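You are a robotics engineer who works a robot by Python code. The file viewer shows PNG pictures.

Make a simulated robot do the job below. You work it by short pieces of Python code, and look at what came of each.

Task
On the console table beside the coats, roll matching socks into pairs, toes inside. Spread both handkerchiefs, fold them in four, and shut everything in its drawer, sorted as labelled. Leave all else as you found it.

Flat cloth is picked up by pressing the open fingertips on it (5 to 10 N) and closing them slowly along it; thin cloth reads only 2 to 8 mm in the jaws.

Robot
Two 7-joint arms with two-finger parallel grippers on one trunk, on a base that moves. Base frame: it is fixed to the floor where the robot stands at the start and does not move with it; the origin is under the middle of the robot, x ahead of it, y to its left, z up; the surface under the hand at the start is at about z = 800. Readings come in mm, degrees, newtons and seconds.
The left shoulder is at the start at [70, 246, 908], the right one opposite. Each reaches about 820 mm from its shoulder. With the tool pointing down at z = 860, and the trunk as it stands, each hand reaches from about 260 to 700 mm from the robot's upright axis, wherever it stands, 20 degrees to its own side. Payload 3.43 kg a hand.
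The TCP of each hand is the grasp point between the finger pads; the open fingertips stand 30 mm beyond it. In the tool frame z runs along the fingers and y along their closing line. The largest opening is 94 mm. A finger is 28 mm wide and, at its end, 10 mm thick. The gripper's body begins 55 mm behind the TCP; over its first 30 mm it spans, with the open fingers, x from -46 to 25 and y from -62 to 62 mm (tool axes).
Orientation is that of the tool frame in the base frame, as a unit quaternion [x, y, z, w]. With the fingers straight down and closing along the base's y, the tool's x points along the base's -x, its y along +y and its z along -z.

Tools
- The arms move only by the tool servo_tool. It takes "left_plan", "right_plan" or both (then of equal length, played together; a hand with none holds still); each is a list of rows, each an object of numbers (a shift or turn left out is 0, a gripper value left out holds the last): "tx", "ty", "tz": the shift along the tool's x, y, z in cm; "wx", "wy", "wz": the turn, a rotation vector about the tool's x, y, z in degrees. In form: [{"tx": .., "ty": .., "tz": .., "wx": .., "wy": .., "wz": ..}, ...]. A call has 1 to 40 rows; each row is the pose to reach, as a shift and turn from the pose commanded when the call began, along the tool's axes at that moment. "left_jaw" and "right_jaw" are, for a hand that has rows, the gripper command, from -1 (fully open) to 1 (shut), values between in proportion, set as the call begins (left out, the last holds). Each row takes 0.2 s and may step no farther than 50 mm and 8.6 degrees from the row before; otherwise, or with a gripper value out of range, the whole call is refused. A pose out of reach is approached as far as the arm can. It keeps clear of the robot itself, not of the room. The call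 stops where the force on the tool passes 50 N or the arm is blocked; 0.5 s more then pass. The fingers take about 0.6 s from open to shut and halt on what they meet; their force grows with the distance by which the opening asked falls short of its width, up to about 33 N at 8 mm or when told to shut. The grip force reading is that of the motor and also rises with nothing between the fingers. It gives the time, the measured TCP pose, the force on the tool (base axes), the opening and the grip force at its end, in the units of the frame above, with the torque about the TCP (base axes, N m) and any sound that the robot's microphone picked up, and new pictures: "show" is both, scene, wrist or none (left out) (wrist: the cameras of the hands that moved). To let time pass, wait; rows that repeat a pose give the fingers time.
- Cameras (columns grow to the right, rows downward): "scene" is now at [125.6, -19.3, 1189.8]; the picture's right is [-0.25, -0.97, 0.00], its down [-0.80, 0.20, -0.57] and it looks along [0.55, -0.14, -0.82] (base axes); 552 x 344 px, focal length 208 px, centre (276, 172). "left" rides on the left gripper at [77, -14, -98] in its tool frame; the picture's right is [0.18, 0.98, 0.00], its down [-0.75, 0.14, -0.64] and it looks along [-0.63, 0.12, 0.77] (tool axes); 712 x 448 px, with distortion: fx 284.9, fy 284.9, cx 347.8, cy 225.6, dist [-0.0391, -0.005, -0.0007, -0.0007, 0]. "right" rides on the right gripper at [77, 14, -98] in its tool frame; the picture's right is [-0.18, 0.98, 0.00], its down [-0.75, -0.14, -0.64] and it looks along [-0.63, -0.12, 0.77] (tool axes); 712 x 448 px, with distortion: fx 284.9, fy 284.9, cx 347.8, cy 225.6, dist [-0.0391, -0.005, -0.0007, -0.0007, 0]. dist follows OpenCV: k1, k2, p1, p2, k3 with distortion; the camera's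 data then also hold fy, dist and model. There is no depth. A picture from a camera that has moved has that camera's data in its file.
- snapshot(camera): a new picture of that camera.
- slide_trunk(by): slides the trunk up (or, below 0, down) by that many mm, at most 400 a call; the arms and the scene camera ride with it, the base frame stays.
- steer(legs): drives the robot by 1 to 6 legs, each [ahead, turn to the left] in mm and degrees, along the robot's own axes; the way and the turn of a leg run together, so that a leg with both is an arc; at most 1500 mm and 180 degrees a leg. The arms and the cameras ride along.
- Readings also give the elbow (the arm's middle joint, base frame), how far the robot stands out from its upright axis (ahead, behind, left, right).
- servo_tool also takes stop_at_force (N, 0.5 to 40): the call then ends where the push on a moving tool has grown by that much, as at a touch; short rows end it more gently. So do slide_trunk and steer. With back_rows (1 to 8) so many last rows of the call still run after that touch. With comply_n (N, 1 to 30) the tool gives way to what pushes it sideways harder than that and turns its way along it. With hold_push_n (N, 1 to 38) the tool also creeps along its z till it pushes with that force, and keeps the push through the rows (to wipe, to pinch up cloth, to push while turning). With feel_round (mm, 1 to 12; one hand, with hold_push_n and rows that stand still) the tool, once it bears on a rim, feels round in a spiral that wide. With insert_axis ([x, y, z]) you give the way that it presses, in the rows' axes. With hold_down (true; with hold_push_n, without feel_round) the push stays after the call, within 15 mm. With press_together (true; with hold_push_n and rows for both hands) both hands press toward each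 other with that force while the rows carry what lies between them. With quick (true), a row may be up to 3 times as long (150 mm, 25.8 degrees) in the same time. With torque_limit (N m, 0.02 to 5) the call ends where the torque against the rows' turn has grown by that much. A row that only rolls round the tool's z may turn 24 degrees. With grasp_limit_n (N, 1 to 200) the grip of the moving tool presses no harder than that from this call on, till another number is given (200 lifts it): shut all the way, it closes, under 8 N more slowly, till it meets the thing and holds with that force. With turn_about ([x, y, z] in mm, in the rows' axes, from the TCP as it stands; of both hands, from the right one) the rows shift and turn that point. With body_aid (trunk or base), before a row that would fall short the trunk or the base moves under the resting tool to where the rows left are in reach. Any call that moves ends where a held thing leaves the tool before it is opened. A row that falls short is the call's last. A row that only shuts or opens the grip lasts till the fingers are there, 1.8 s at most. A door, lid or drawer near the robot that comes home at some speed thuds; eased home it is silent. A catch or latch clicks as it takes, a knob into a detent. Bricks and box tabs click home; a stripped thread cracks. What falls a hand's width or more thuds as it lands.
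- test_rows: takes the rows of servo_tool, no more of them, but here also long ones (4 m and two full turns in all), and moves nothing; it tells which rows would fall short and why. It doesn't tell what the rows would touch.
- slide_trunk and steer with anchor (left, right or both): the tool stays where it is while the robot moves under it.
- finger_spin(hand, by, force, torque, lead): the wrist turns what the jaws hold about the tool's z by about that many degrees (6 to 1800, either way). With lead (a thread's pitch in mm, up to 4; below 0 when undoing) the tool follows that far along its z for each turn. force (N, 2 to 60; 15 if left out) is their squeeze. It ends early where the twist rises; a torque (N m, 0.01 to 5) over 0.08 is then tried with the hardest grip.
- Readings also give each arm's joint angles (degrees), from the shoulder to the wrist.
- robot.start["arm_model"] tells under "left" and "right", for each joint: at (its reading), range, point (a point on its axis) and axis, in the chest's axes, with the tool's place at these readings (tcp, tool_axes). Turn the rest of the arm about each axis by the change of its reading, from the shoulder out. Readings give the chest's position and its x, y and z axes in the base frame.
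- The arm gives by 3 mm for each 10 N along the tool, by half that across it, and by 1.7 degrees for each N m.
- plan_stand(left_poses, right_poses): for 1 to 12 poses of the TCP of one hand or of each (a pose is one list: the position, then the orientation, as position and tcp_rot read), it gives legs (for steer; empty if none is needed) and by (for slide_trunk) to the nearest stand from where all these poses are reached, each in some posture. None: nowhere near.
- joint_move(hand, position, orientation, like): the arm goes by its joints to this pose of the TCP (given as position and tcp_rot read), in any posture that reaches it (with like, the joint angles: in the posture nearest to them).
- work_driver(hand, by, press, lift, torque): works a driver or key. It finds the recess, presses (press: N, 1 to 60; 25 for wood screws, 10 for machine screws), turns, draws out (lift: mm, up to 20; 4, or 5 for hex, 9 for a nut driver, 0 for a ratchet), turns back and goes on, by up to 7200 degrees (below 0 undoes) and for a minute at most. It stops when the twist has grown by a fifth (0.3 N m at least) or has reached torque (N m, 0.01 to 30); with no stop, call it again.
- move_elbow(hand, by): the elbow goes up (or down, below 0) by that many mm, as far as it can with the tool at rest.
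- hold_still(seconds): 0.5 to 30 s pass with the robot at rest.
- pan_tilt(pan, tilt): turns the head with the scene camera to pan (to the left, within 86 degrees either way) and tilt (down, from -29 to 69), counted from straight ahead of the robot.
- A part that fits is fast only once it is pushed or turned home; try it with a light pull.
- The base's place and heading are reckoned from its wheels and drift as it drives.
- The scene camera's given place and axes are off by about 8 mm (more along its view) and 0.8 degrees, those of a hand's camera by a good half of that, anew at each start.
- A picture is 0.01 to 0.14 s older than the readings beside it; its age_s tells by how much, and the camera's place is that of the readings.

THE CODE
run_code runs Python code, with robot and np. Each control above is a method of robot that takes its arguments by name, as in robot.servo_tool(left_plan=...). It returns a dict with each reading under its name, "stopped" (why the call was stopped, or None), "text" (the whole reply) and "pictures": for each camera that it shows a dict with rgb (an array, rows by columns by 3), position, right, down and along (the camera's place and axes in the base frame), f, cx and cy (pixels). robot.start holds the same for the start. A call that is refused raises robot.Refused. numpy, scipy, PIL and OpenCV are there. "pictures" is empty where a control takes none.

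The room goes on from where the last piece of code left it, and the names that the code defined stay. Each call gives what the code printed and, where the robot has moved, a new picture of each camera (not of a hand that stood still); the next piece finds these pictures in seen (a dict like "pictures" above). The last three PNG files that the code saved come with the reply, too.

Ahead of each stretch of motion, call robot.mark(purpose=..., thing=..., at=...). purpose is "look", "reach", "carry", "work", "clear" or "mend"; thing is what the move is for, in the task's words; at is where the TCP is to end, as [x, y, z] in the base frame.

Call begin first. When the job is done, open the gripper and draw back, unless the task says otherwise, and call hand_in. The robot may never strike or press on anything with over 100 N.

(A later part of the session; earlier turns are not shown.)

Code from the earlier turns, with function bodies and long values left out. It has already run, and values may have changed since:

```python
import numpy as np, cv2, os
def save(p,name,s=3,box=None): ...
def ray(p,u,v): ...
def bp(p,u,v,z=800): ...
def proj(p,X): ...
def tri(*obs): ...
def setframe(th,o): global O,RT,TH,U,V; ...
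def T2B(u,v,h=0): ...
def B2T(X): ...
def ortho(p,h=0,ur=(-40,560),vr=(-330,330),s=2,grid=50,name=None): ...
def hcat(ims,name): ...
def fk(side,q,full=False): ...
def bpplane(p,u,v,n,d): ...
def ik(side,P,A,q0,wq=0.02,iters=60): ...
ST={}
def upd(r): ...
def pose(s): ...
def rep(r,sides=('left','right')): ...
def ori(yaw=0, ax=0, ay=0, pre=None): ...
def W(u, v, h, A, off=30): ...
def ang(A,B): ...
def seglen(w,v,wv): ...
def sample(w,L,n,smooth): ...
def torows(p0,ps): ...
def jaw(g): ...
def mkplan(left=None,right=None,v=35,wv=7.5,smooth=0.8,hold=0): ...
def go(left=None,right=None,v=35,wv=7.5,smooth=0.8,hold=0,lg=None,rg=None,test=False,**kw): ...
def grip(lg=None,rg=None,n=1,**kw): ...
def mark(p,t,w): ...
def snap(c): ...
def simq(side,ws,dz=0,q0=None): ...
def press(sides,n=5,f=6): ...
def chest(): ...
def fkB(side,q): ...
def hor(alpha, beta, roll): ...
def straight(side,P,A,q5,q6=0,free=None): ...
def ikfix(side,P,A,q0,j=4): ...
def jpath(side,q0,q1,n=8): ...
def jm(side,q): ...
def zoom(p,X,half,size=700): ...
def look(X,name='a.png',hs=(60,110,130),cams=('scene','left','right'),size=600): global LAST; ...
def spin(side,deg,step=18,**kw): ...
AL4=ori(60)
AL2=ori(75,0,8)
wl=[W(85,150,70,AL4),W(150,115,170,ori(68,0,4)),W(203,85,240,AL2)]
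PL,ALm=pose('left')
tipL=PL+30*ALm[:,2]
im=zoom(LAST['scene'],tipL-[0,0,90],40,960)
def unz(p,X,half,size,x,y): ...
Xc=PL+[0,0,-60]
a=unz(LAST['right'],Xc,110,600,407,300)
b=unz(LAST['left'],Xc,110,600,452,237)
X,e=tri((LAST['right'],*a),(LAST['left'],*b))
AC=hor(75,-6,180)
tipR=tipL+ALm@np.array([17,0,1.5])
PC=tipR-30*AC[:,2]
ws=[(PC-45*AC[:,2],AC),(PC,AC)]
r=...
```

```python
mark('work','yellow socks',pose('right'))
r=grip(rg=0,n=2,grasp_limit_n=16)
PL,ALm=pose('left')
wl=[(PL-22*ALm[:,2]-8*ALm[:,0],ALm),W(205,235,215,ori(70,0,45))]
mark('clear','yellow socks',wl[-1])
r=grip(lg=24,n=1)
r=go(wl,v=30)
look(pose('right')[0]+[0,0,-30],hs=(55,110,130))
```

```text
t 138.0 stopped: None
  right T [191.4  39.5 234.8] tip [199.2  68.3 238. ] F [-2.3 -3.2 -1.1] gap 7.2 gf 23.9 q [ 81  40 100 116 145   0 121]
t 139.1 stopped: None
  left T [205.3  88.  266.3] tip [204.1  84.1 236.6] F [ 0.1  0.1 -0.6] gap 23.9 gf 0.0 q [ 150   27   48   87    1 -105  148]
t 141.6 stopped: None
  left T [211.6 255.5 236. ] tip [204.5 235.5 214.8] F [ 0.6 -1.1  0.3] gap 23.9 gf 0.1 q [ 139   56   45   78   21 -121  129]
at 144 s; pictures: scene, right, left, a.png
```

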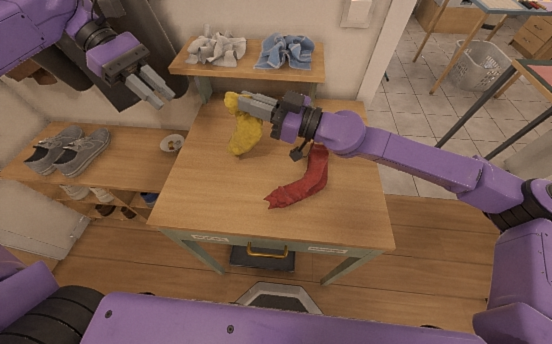

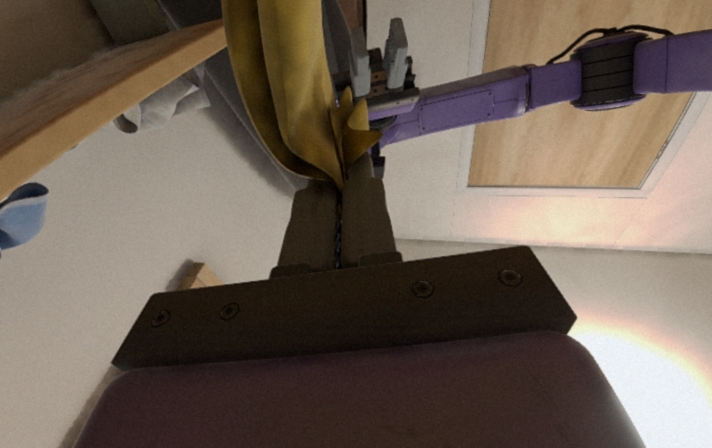

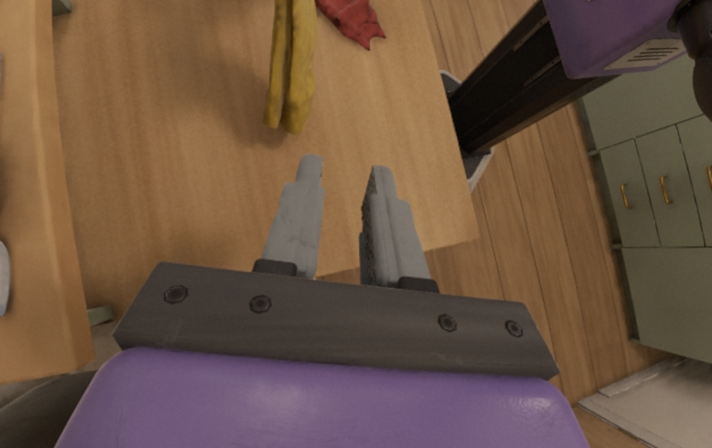

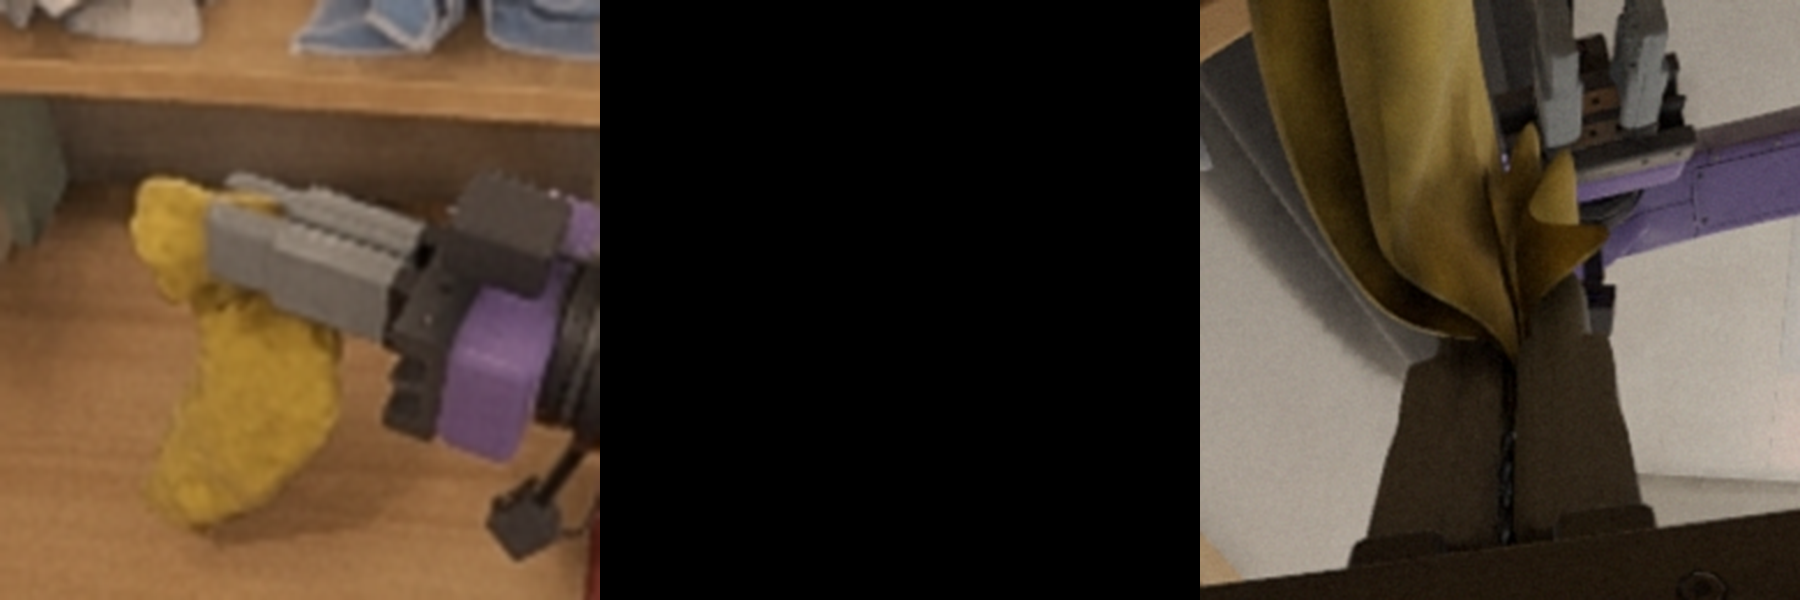

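```python
ws=[(T2B(190,38,245),hor(75,-14,150)),(T2B(188,36,265),hor(75,-22,100)),(T2B(188,36,280),hor(75,-28,50)),(T2B(188,36,285),hor(75,-32,0))]
simq('right',ws)
r=go(right=ws,test=True)
if 'every row' in r['text']:
    mark('work','yellow socks',ws[-1]);r=go(right=ws,wv=8.2);print(B2T(ST['right_elbow']))
    look(pose('right')[0]+[0,0,-10],hs=(65,150),cams=('scene','right'),size=800)
```

```text
right [ 64  36 114 116 124   3 100] err 0 0 elbow [  18.3 -440.8  115.2] wrist [ 142.2 -140.1  199.1]
right [ 47  25 132 115 102  13  54] err 0 0 elbow [  -1.6 -396.    40.3] wrist [ 142.2 -134.2  193.9]
right [ 38  15 140 114  98  20  -5] err 0 0 elbow [ -20.3 -348.3    0.5] wrist [ 144.4 -126.1  190.9]
right [ 33   9 144 113 100  24 -64] err 0 0 elbow [ -33.6 -320.3  -16.1] wrist [ 146.1 -119.6  184.4]
26 rows: right hand would fall short: row 26 (row 26: joint 5, 7 at its end (1 is at the shoulder); short by 1.0 mm and 88.0 degrees; another posture of the arm reaches the last pose; with body_aid the robot looks for a place from which the rows are in reach)
at 149 s; pictures: scene
```

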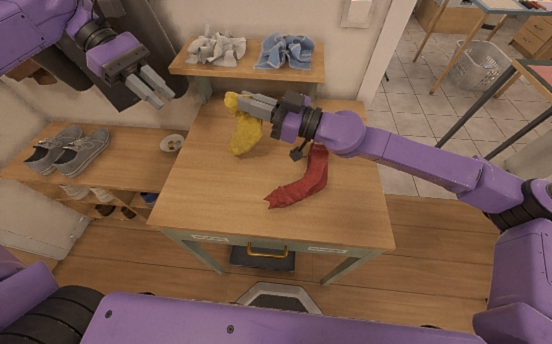

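```python
mark('work','yellow socks',pose('right'))
r=spin('right',-110,step=16);print(B2T(ST['right_elbow']))
ws=[(T2B(189,37,262),hor(75,-20,40)),(T2B(188,36,285),hor(75,-32,0))]
simq('right',ws)
r=go(right=ws,test=True)
if 'every row' in r['text']:
    mark('work','yellow socks',ws[-1]);r=go(right=ws,wv=8.2);print(B2T(ST['right_elbow']))
look(pose('right')[0]+[0,0,-10],hs=(65,150),cams=('scene','right'),size=800)
```

```text
t 152.2 stopped: None
  right T [191.4  40.  234.8] tip [199.2  68.9 238. ] F [-1.6 -1.  -1.3] gap 7.0 gf 23.8 q [ 75  39 106 116  92   5  58]
[  25.  -451.6  157. ]
right [ 69  37 109 115  71  -9  51] err 0 0 elbow [  23.6 -442.2  129.7] wrist [ 142.7 -135.5  197.1]
right [ 57  29 119 113  55 -14  21] err 0 0 elbow [  18.1 -411.5   78.6] wrist [ 146.3 -119.6  184.3]
12 rows: every row is in reach
t 155.0 stopped: None
  right T [187.7  36.1 284.6] tip [194.1  60.6 300.6] F [-0.6 -1.2 -1.6] gap 7.0 gf 23.2 q [ 77  35  99 112  89 -32   7]
[  34.9 -435.1  159. ]
at 157 s; pictures: scene, right, a.png
```

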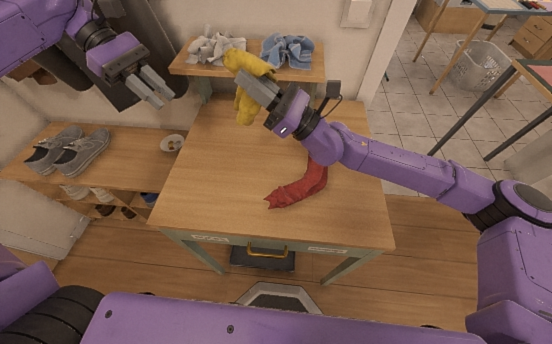

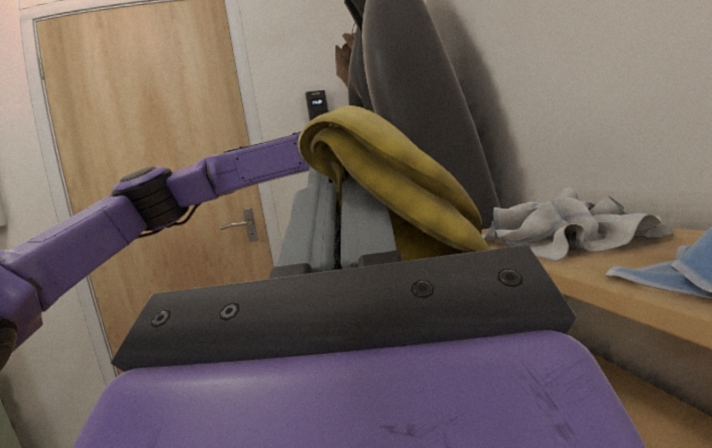

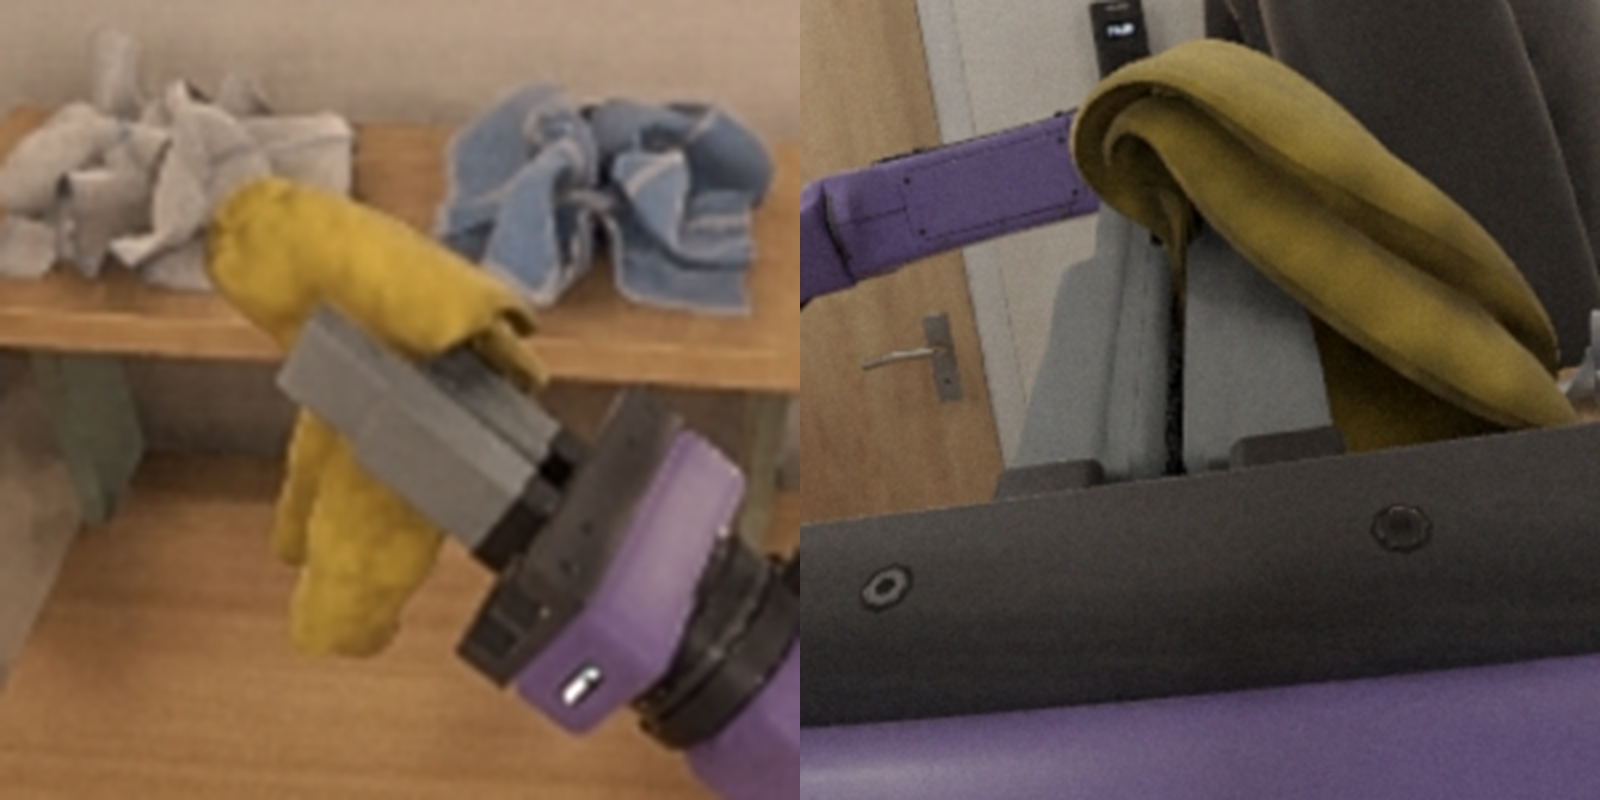

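```python
ws=[(T2B(188,36,272),hor(75,-22,-35)),(T2B(188,36,272),hor(75,-22,-90))]
mark('work','yellow socks',ws[-1]);r=go(right=ws,wv=8.2);print(B2T(ST['right_elbow']))
look(pose('right')[0]+[0,0,-10],hs=(65,150),cams=('scene','right'),size=800)
```

```text
t 159.9 stopped: None
  right T [188.3  36.  272.5] tip [195.5  62.9 283.7] F [-0.7 -0.7 -1.8] gap 7.0 gf 23.2 q [ 83  39  96 115  92 -21 -86]
[  30.  -450.8  184. ]
at 160 s; pictures: scene, right, a.png
```

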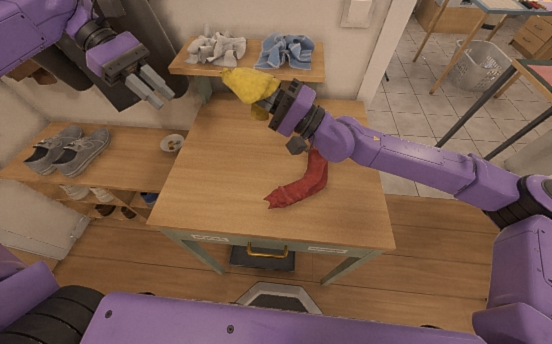

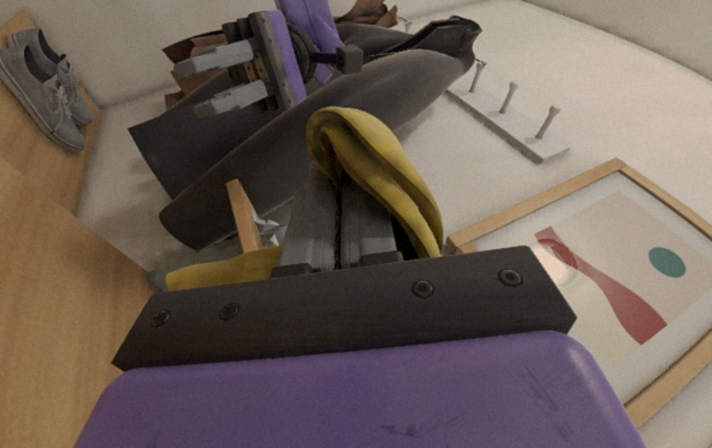

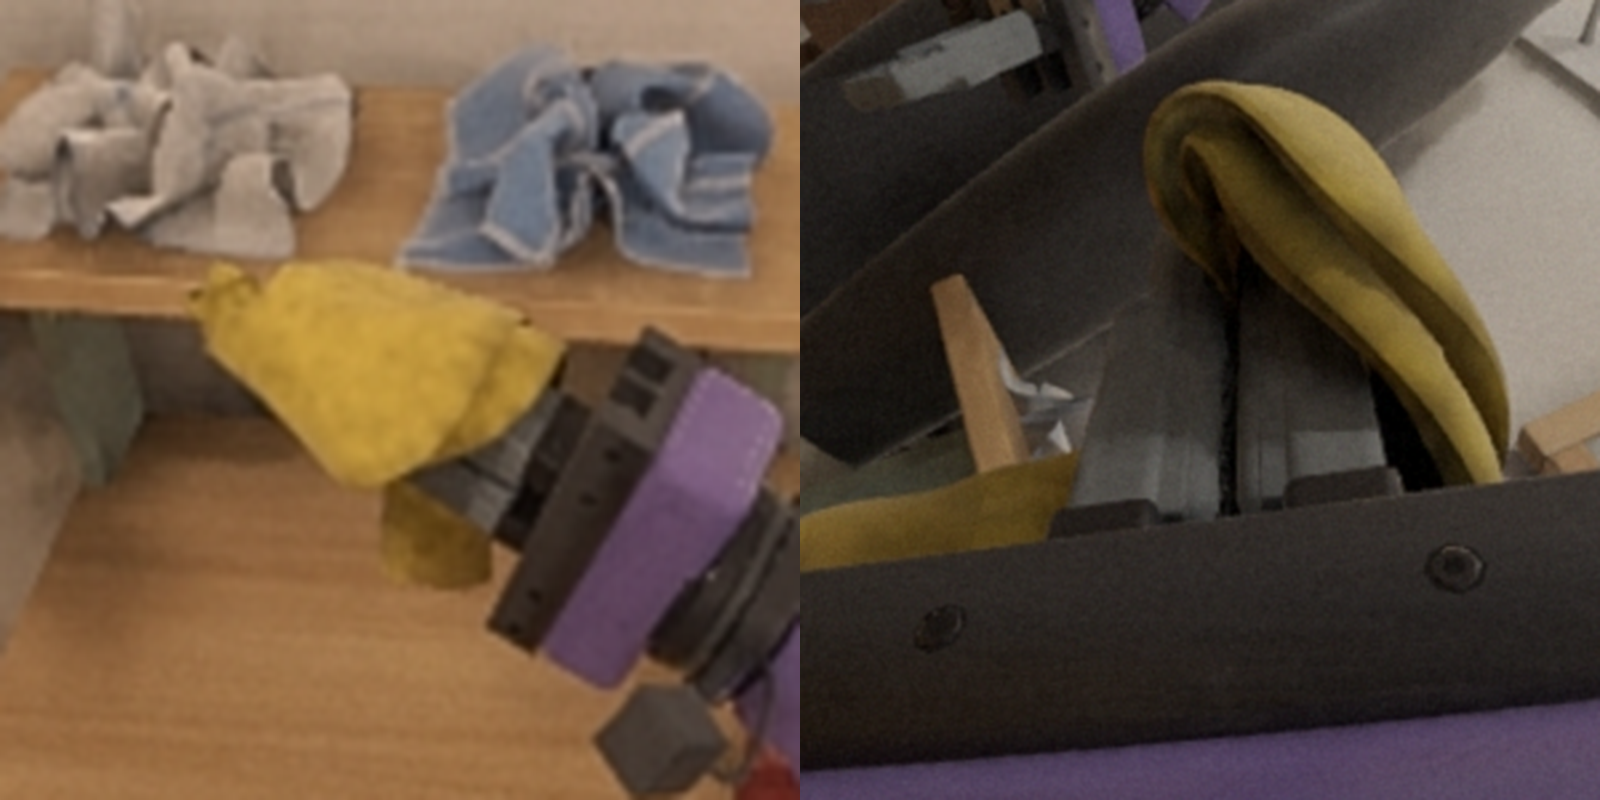

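```python
def desc(side,q):
    p,a=fkB(side,q);at=RT.T@a;z=at[:,2];al=np.degrees(np.arctan2(z[1],z[0]));be=-np.degrees(np.arcsin(z[2]))
    x=hor(al,be,0).T@a[:,0];C,CA=chest()
    return 'tcp %s alpha %.0f beta %.0f roll %.0f elbow %s'%(B2T(p),al,be,np.degrees(np.arctan2(x[1],x[0])),B2T(CA@fk(side,q,True)[2][3]+C))
q=np.array(ST['right_joint angles'])
for q5 in (92,60,30,0,-30,-60,-90,-120):
    qq=q.copy();qq[4]=q5;print(q5,desc('right',qq))
```

```text
92 tcp [188.3  36.  272.5] alpha 75 beta -22 roll -90 elbow [  30.4 -450.4  184.4]
60 tcp [157.3  44.6 263.9] alpha 85 beta -19 roll -124 elbow [  30.4 -450.4  184.4]
30 tcp [136.6  51.3 241.5] alpha 92 beta -12 roll -154 elbow [  30.4 -450.4  184.4]
0 tcp [129.7  54.9 211.2] alpha 94 beta -3 roll 177 elbow [  30.4 -450.4  184.4]
-30 tcp [138.4  54.5 181.2] alpha 91 beta 6 roll 148 elbow [  30.4 -450.4  184.4]
-60 tcp [160.5  50.1 159.5] alpha 85 beta 13 roll 119 elbow [  30.4 -450.4  184.4]
-90 tcp [189.9  42.9 152. ] alpha 75 beta 15 roll 88 elbow [  30.4 -450.4  184.4]
-120 tcp [218.9  34.9 160.5] alpha 66 beta 13 roll 57 elbow [  30.4 -450.4  184.4]
at 160 s; pictures: none, as the robot has not moved
```

```python
ws=[(T2B(175,42,255),hor(86,-14,-80)),(T2B(168,46,232),hor(92,-2,-68)),(T2B(172,46,212),hor(87,10,-56)),(T2B(185,44,200),hor(77,17,-45))]
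r=go(right=ws,test=True)
if 'every row' in r['text']:
    mark('work','yellow socks',ws[-1]);r=go(right=ws,wv=6);print(B2T(ST['right_elbow']))
look(pose('right')[0]+[0,0,-20],hs=(55,110,150))
```

```text
12 rows: every row is in reach
t 163.1 stopped: None
  right T [185.3  43.4 200.3] tip [191.8  71.3 191.5] F [-2.4 -0.9 -0.3] gap 6.8 gf 22.8 q [131  29  55 114  64 -12  13]
[  -2.3 -412.7  373. ]
at 164 s; pictures: scene, right, a.png
```

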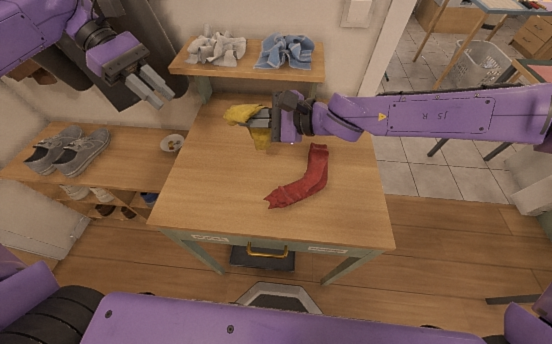

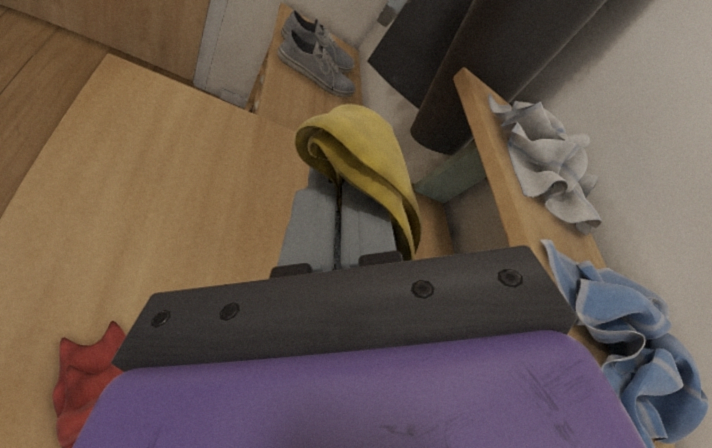

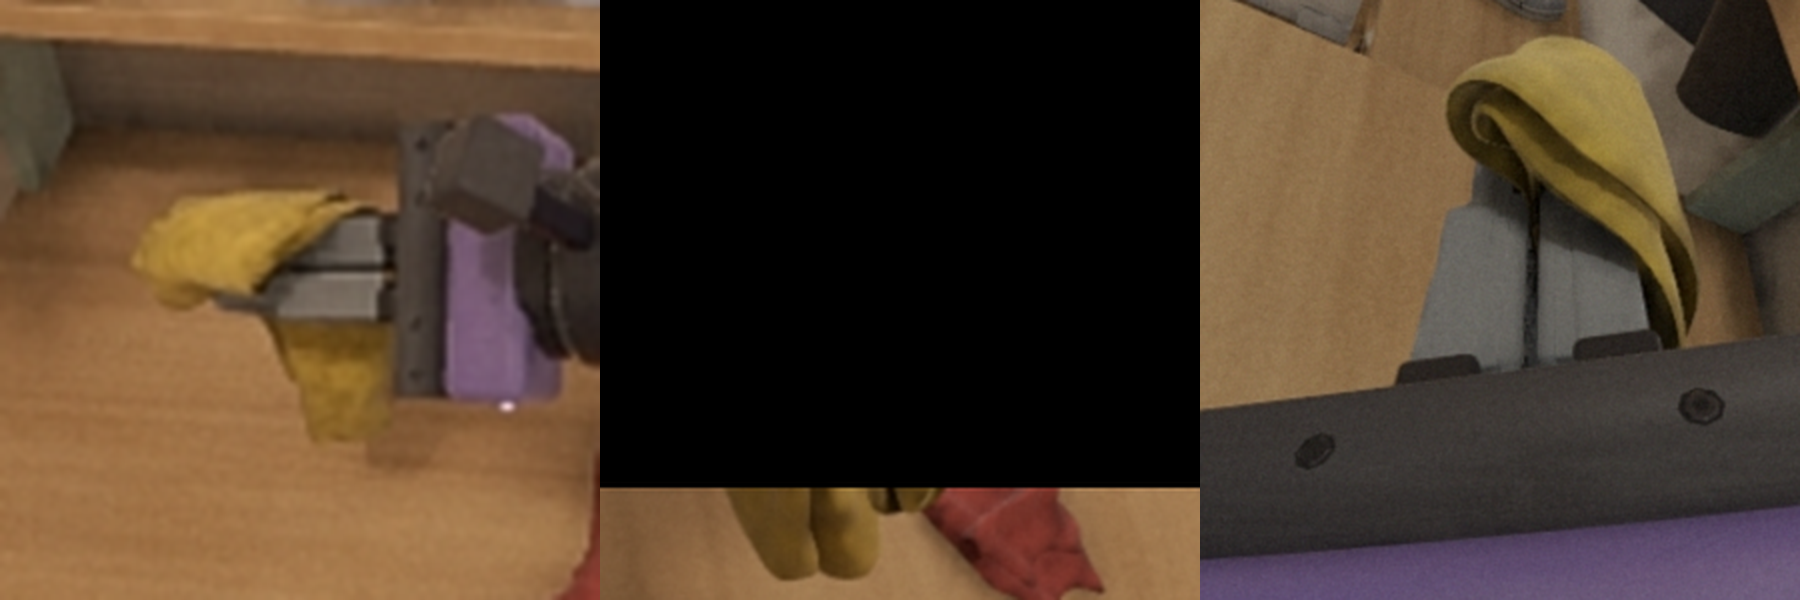

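```python
ws=[(T2B(186,42,215),hor(77,14,20)),(T2B(188,40,235),hor(76,4,90))]
mark('mend','yellow socks',ws[-1]);r=go(right=ws,wv=8.2);print(B2T(ST['right_elbow']))
a=zoom(snap('scene'),pose('right')[0]+[0,0,-30],55,600)
ws=[(T2B(188,40,240),hor(75,-2,40)),(T2B(188,40,245),hor(75,-5,-10))]
mark('work','yellow socks',ws[-1]);r=go(right=ws,wv=8.2);print(B2T(ST['right_elbow']))
X=pose('right')[0]+[0,0,-20];hcat([a,zoom(snap('scene'),X,55,600),zoom(snap('right'),X,150,600)],'a.png')
```

```text
t 167.8 stopped: None
  right T [188.2  39.9 235.2] tip [195.5  68.9 233.2] F [-1.2 -0.5 -0.2] gap 6.8 gf 23.3 q [128  32  56 116  97 -22 118]
[  -0.2 -426.9  359. ]
t 171.8 stopped: None
  right T [187.4  40.3 245. ] tip [195.1  69.2 247.6] F [-2.2 -1.2 -0.9] gap 6.8 gf 22.8 q [138  24  44 116 119 -47  17]
[ -11.9 -389.6  400. ]
at 172 s; pictures: scene, right, a.png
```

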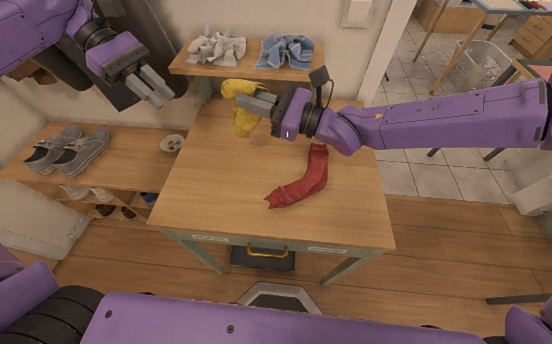

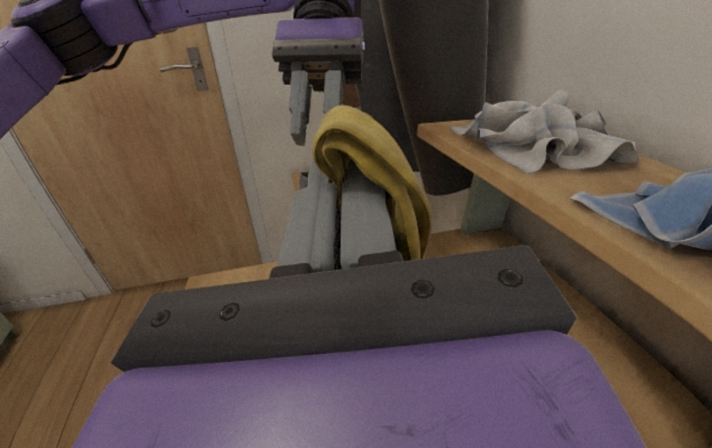

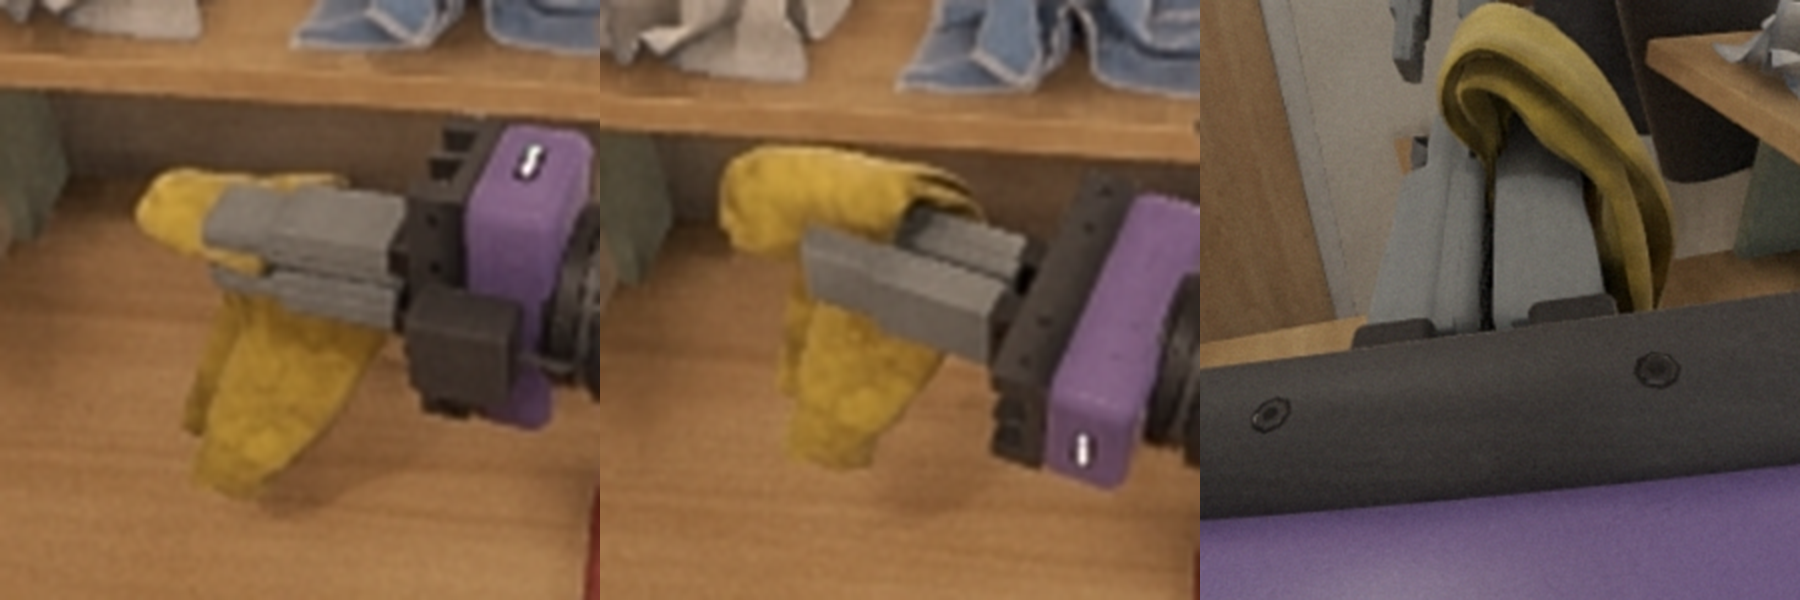

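```python
mark('work','yellow socks',pose('right'))
r=spin('right',-130,step=14);print(B2T(ST['right_elbow']))
look(pose('right')[0]+[0,0,-10],hs=(55,150),cams=('scene','right'),size=800)
```

```text
t 175.3 stopped: None
  right T [187.3  40.2 244.8] tip [195.   69.1 247.3] F [-1.9 -0.6  0. ] gap 7.0 gf 22.7 q [154   2  27 116 138 -73 -93]
[ -58.5 -287.4  459. ]
at 176 s; pictures: scene, right, a.png
```

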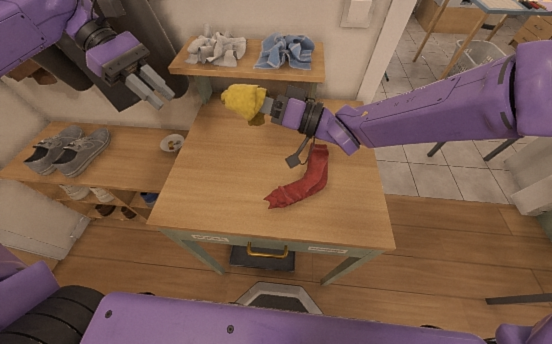

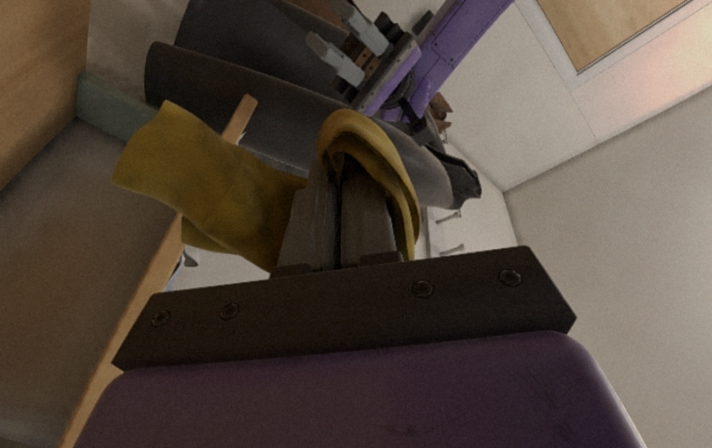

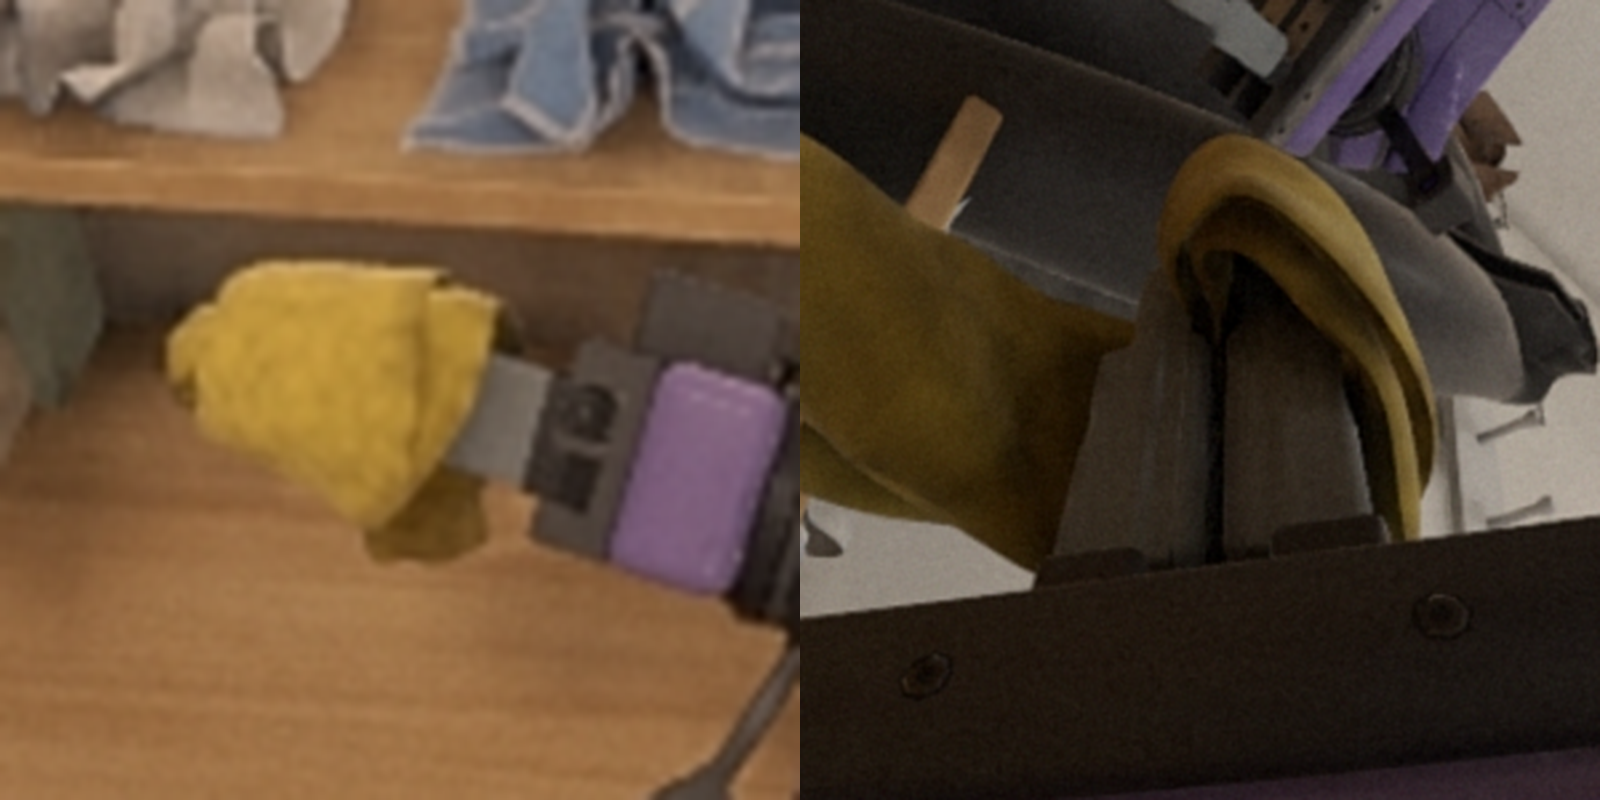

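```python
mark('work','yellow socks',pose('right'))
r=rep(robot.move_elbow(hand='right',by=-200),('right',));print(B2T(ST['right_elbow']),desc('right',ST['right_joint angles']))
```

```text
t 177.9 stopped: None
  right T [187.5  40.5 244.3] tip [195.2  69.4 246.8] F [-1.7 -1.2 -0.6] gap 7.0 gf 23.1 q [ 104   40   78  116  100  -14 -135]
[  22.3 -455.8  265. ] tcp [186.8  40.9 244.5] alpha 75 beta -5 roll -140 elbow [  22.6 -455.2  264.8]
at 178 s; pictures: scene
```

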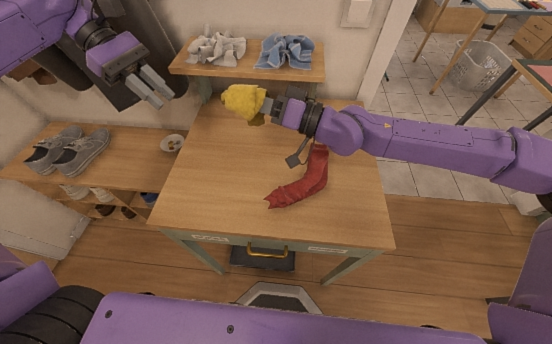

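```python
q=np.array(ST['right_joint angles']);qb=q.copy();qb[4]=-70;qb[5]=-14;qb[6]=30
jpath('right',q,qb,4);print(desc('right',qb))
mark('work','yellow socks',fkB('right',qb)[0])
r=jm('right',qb)
look(pose('right')[0]+[0,0,-10],hs=(50,110,150))
```

```text
[ 104   40   78  116  100  -14 -135] tip [194.5  69.8 247. ] cam [ 96.8 -31.1 176.5] wrist [ 138.3 -142.1  228.7] z [26. 96.  8.]
[104  40  78 116  58 -14 -93] tip [165.   76.2 234.4] cam [ 82.7 -41.  169.9] wrist [ 138.3 -142.1  228.6] z [12. 99.  3.]
[104  40  78 116  15 -14 -52] tip [150.7  76.2 204.7] cam [ 76.2 -53.7 157.3] wrist [ 138.3 -142.1  228.6] z [  6.  99. -11.]
[104  40  78 116 -28 -14 -11] tip [159.6  69.8 173.4] cam [ 80.1 -62.6 144.7] wrist [ 138.4 -142.1  228.5] z [ 10.  96. -25.]
[104  40  78 116 -70 -14  30] tip [187.   60.1 157. ] cam [ 92.7 -63.8 136.3] wrist [ 138.5 -142.1  228.6] z [ 22.  92. -33.]
tcp [180.4  32.5 166.8] alpha 76 beta 19 roll -145 elbow [  22.6 -455.2  264.8]
t 181.8 stopped: None
  right T [180.6  33.1 166.6] tip [187.2  60.7 156.9] F [-2.5 -0.9 -0.6] gap 7.0 gf 23.0 q [105  40  77 116 -68 -13  28]
at 182 s; pictures: scene, right, a.png
```

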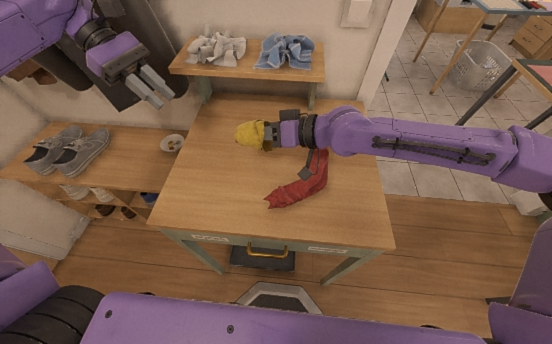

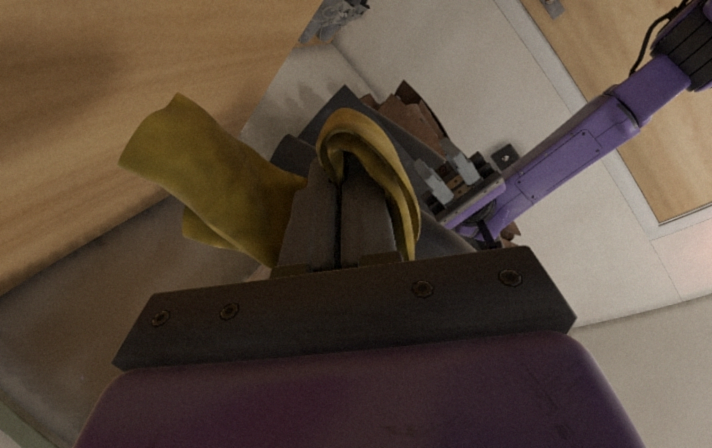

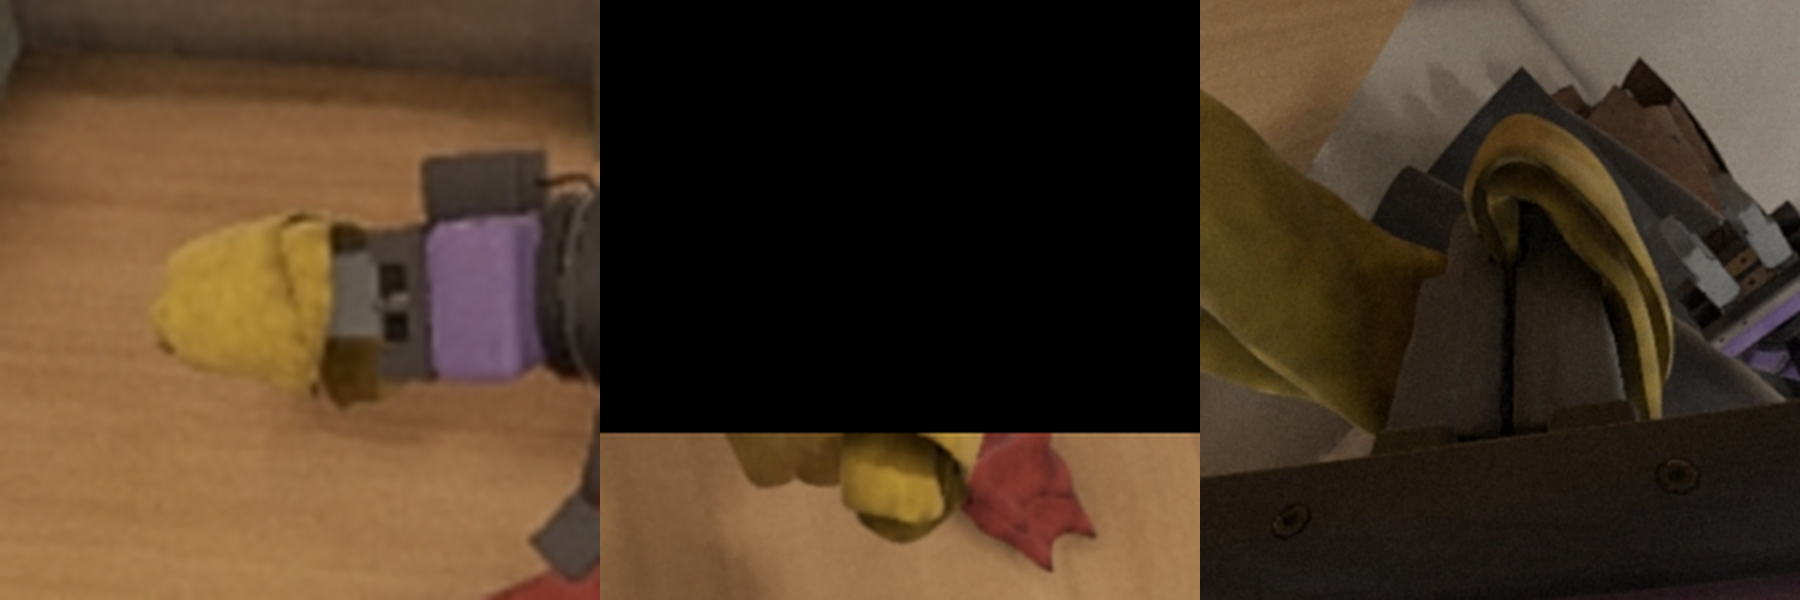

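```python
wr=[(T2B(165,80,150),hor(74,24,-195)),(T2B(135,165,100),hor(72,30,-245))]
wl=[W(170,290,170,ori(68,0,45)),W(165,300,90,ori(68,0,45))]
simq('right',wr);simq('left',wl)
r=go(wl,wr,test=True)
if 'every row' in r['text']:
    mark('work','yellow socks',wr[-1]);r=go(wl,wr,wv=8);print(B2T(ST['right_elbow']))
    look(pose('right')[0]+[0,0,-10],hs=(45,110,150))
```

```text
right [ 111   29   73  115 -106  -15   25] err 0 0 elbow [  41.1 -405.9  299.4] wrist [117.3 -86.9 227.4]
right [ 111    8   70  107 -127  -23    8] err 0 0 elbow [  62.8 -307.2  307.7] wrist [ 84.1   8.5 195. ]
left [ 140   67   43   83   17 -126  128] err 0 0 elbow [-105.6  459.3  299.7] wrist [228.3 434.2 325.5]
left [ 133   71   42   86    6 -117  116] err 0 0 elbow [-110.6  469.1  271.7] wrist [223.3 444.3 245.6]
15 rows: every row is in reach
t 185.0 stopped: None
  left T [172.2 319.9 111.7] tip [164.4 300.2  90.5] F [ 0.5 -1.1 -0.4] gap 23.9 gf 0.1 q [ 135   71   39   87    6 -116  115]
  right T [135.4 164.5 100.3] tip [143.4 189.2  85.3] F [-2.  -1.   0.7] gap 6.8 gf 23.5 q [ 111    8   70  107 -127  -22    8]
[  62.1 -307.6  308. ]
at 188 s; pictures: scene, right, left, a.png
```

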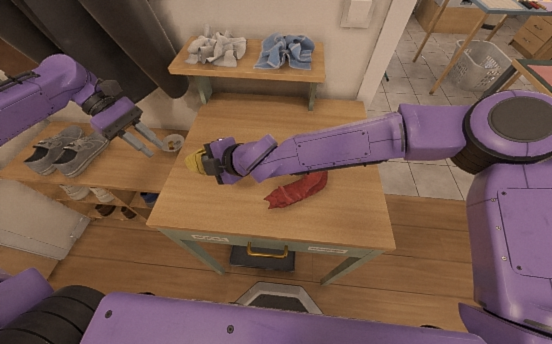

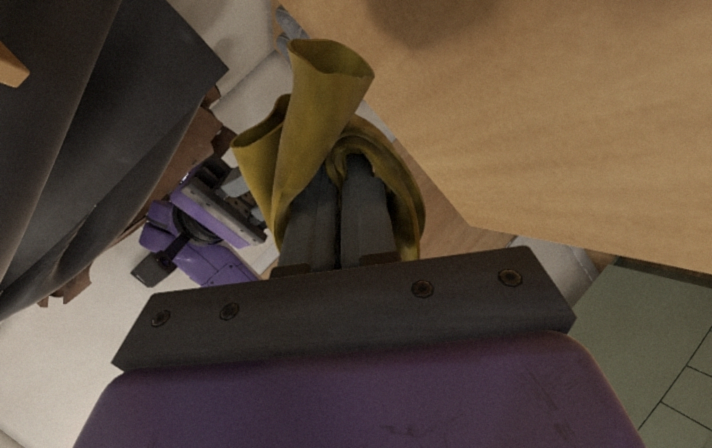

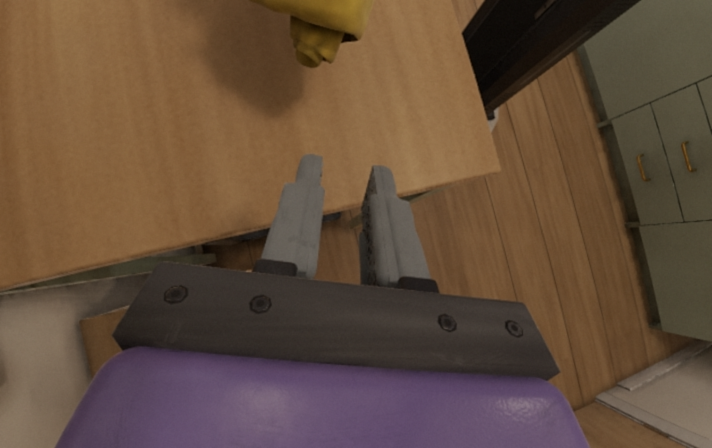

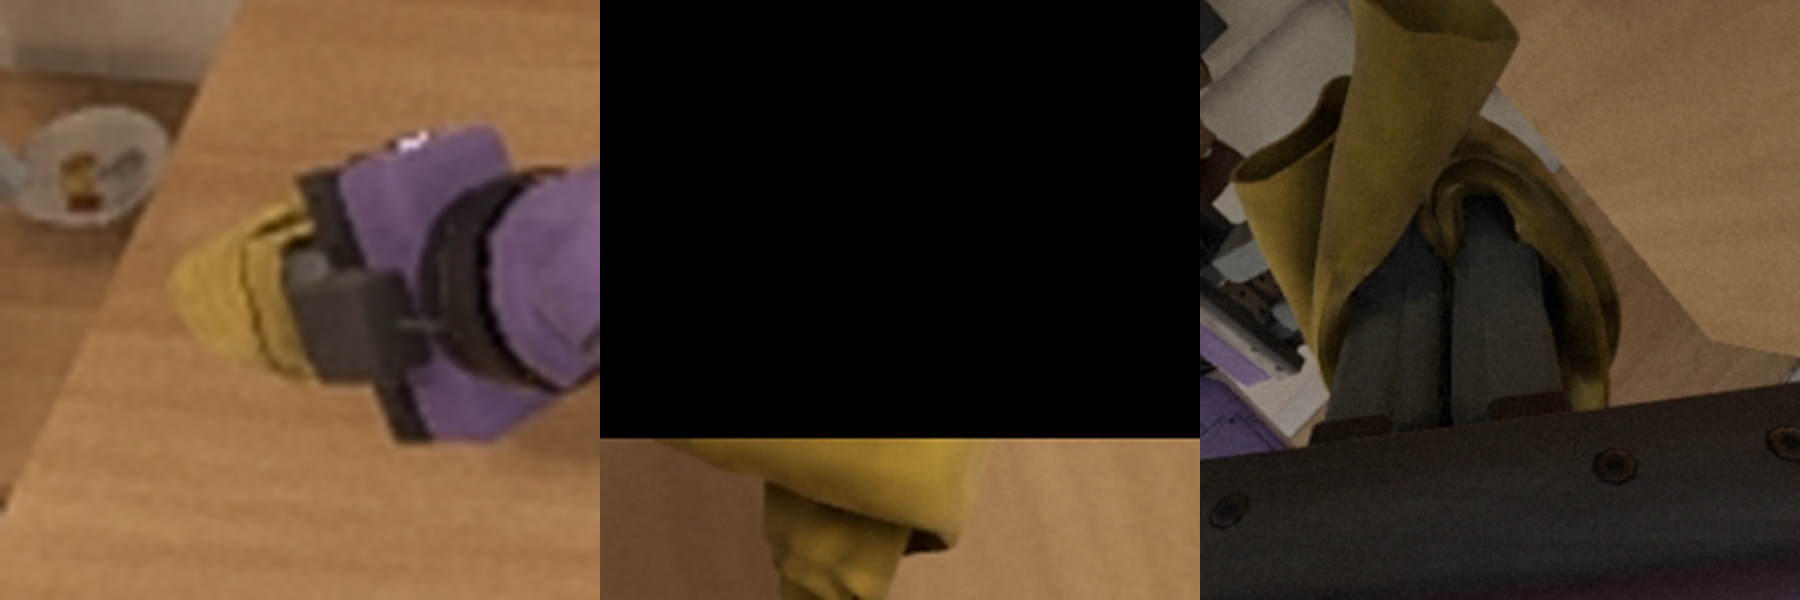

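```python
ARn=hor(72,18,110);PRn=T2B(135,165,105)
ALg=np.stack([-ARn[:,2],-ARn[:,0],ARn[:,1]],1)
tipg=PRn+32*ARn[:,2]+16*ARn[:,1]
wl=[W(175,275,150,ori(69,-5,35)),(tipg-30*ALg[:,2]-62*ALg[:,2],ALg)]
simq('left',wl+[(tipg-30*ALg[:,2],ALg)])
r=go(wl,[(PRn,ARn)],test=True)
if 'every row' in r['text']:
    mark('reach','yellow socks',wl[-1]);r=go(wl,[(PRn,ARn)],lg=88,v=28)
    look(pose('right')[0]+15*ARn[:,2],hs=(45,130,150))
```

```text
left [ 142   62   40   87    8 -120  129] err 0 0 elbow [-95.3 447.3 319.4] wrist [234.9 387.2 329.5]
left [ 140   43   40   91    7 -120  139] err 0 0 elbow [-46.1 383.4 370.9] wrist [254.8 239.3 332.8]
left [ 138   47   40  101   -4 -109  137] err 0 0 elbow [-49.3 401.4 351.3] wrist [229.1 228.8 277.4]
7 rows: every row is in reach
t 189.7 stopped: None
  left T [175.6 207.  162.8] tip [163. 202. 136.] F [ 0.8  0.7 -1.2] gap 88.0 gf 0.0 q [ 140   43   41   91    6 -120  140]
  right T [134.9 165.2 104.4] tip [143.6 192.3  95.1] F [-2.7 -0.3 -0.7] gap 6.8 gf 23.1 q [  92   15   81  110 -150  -27    8]
at 191 s; pictures: scene, right, left, a.png
```

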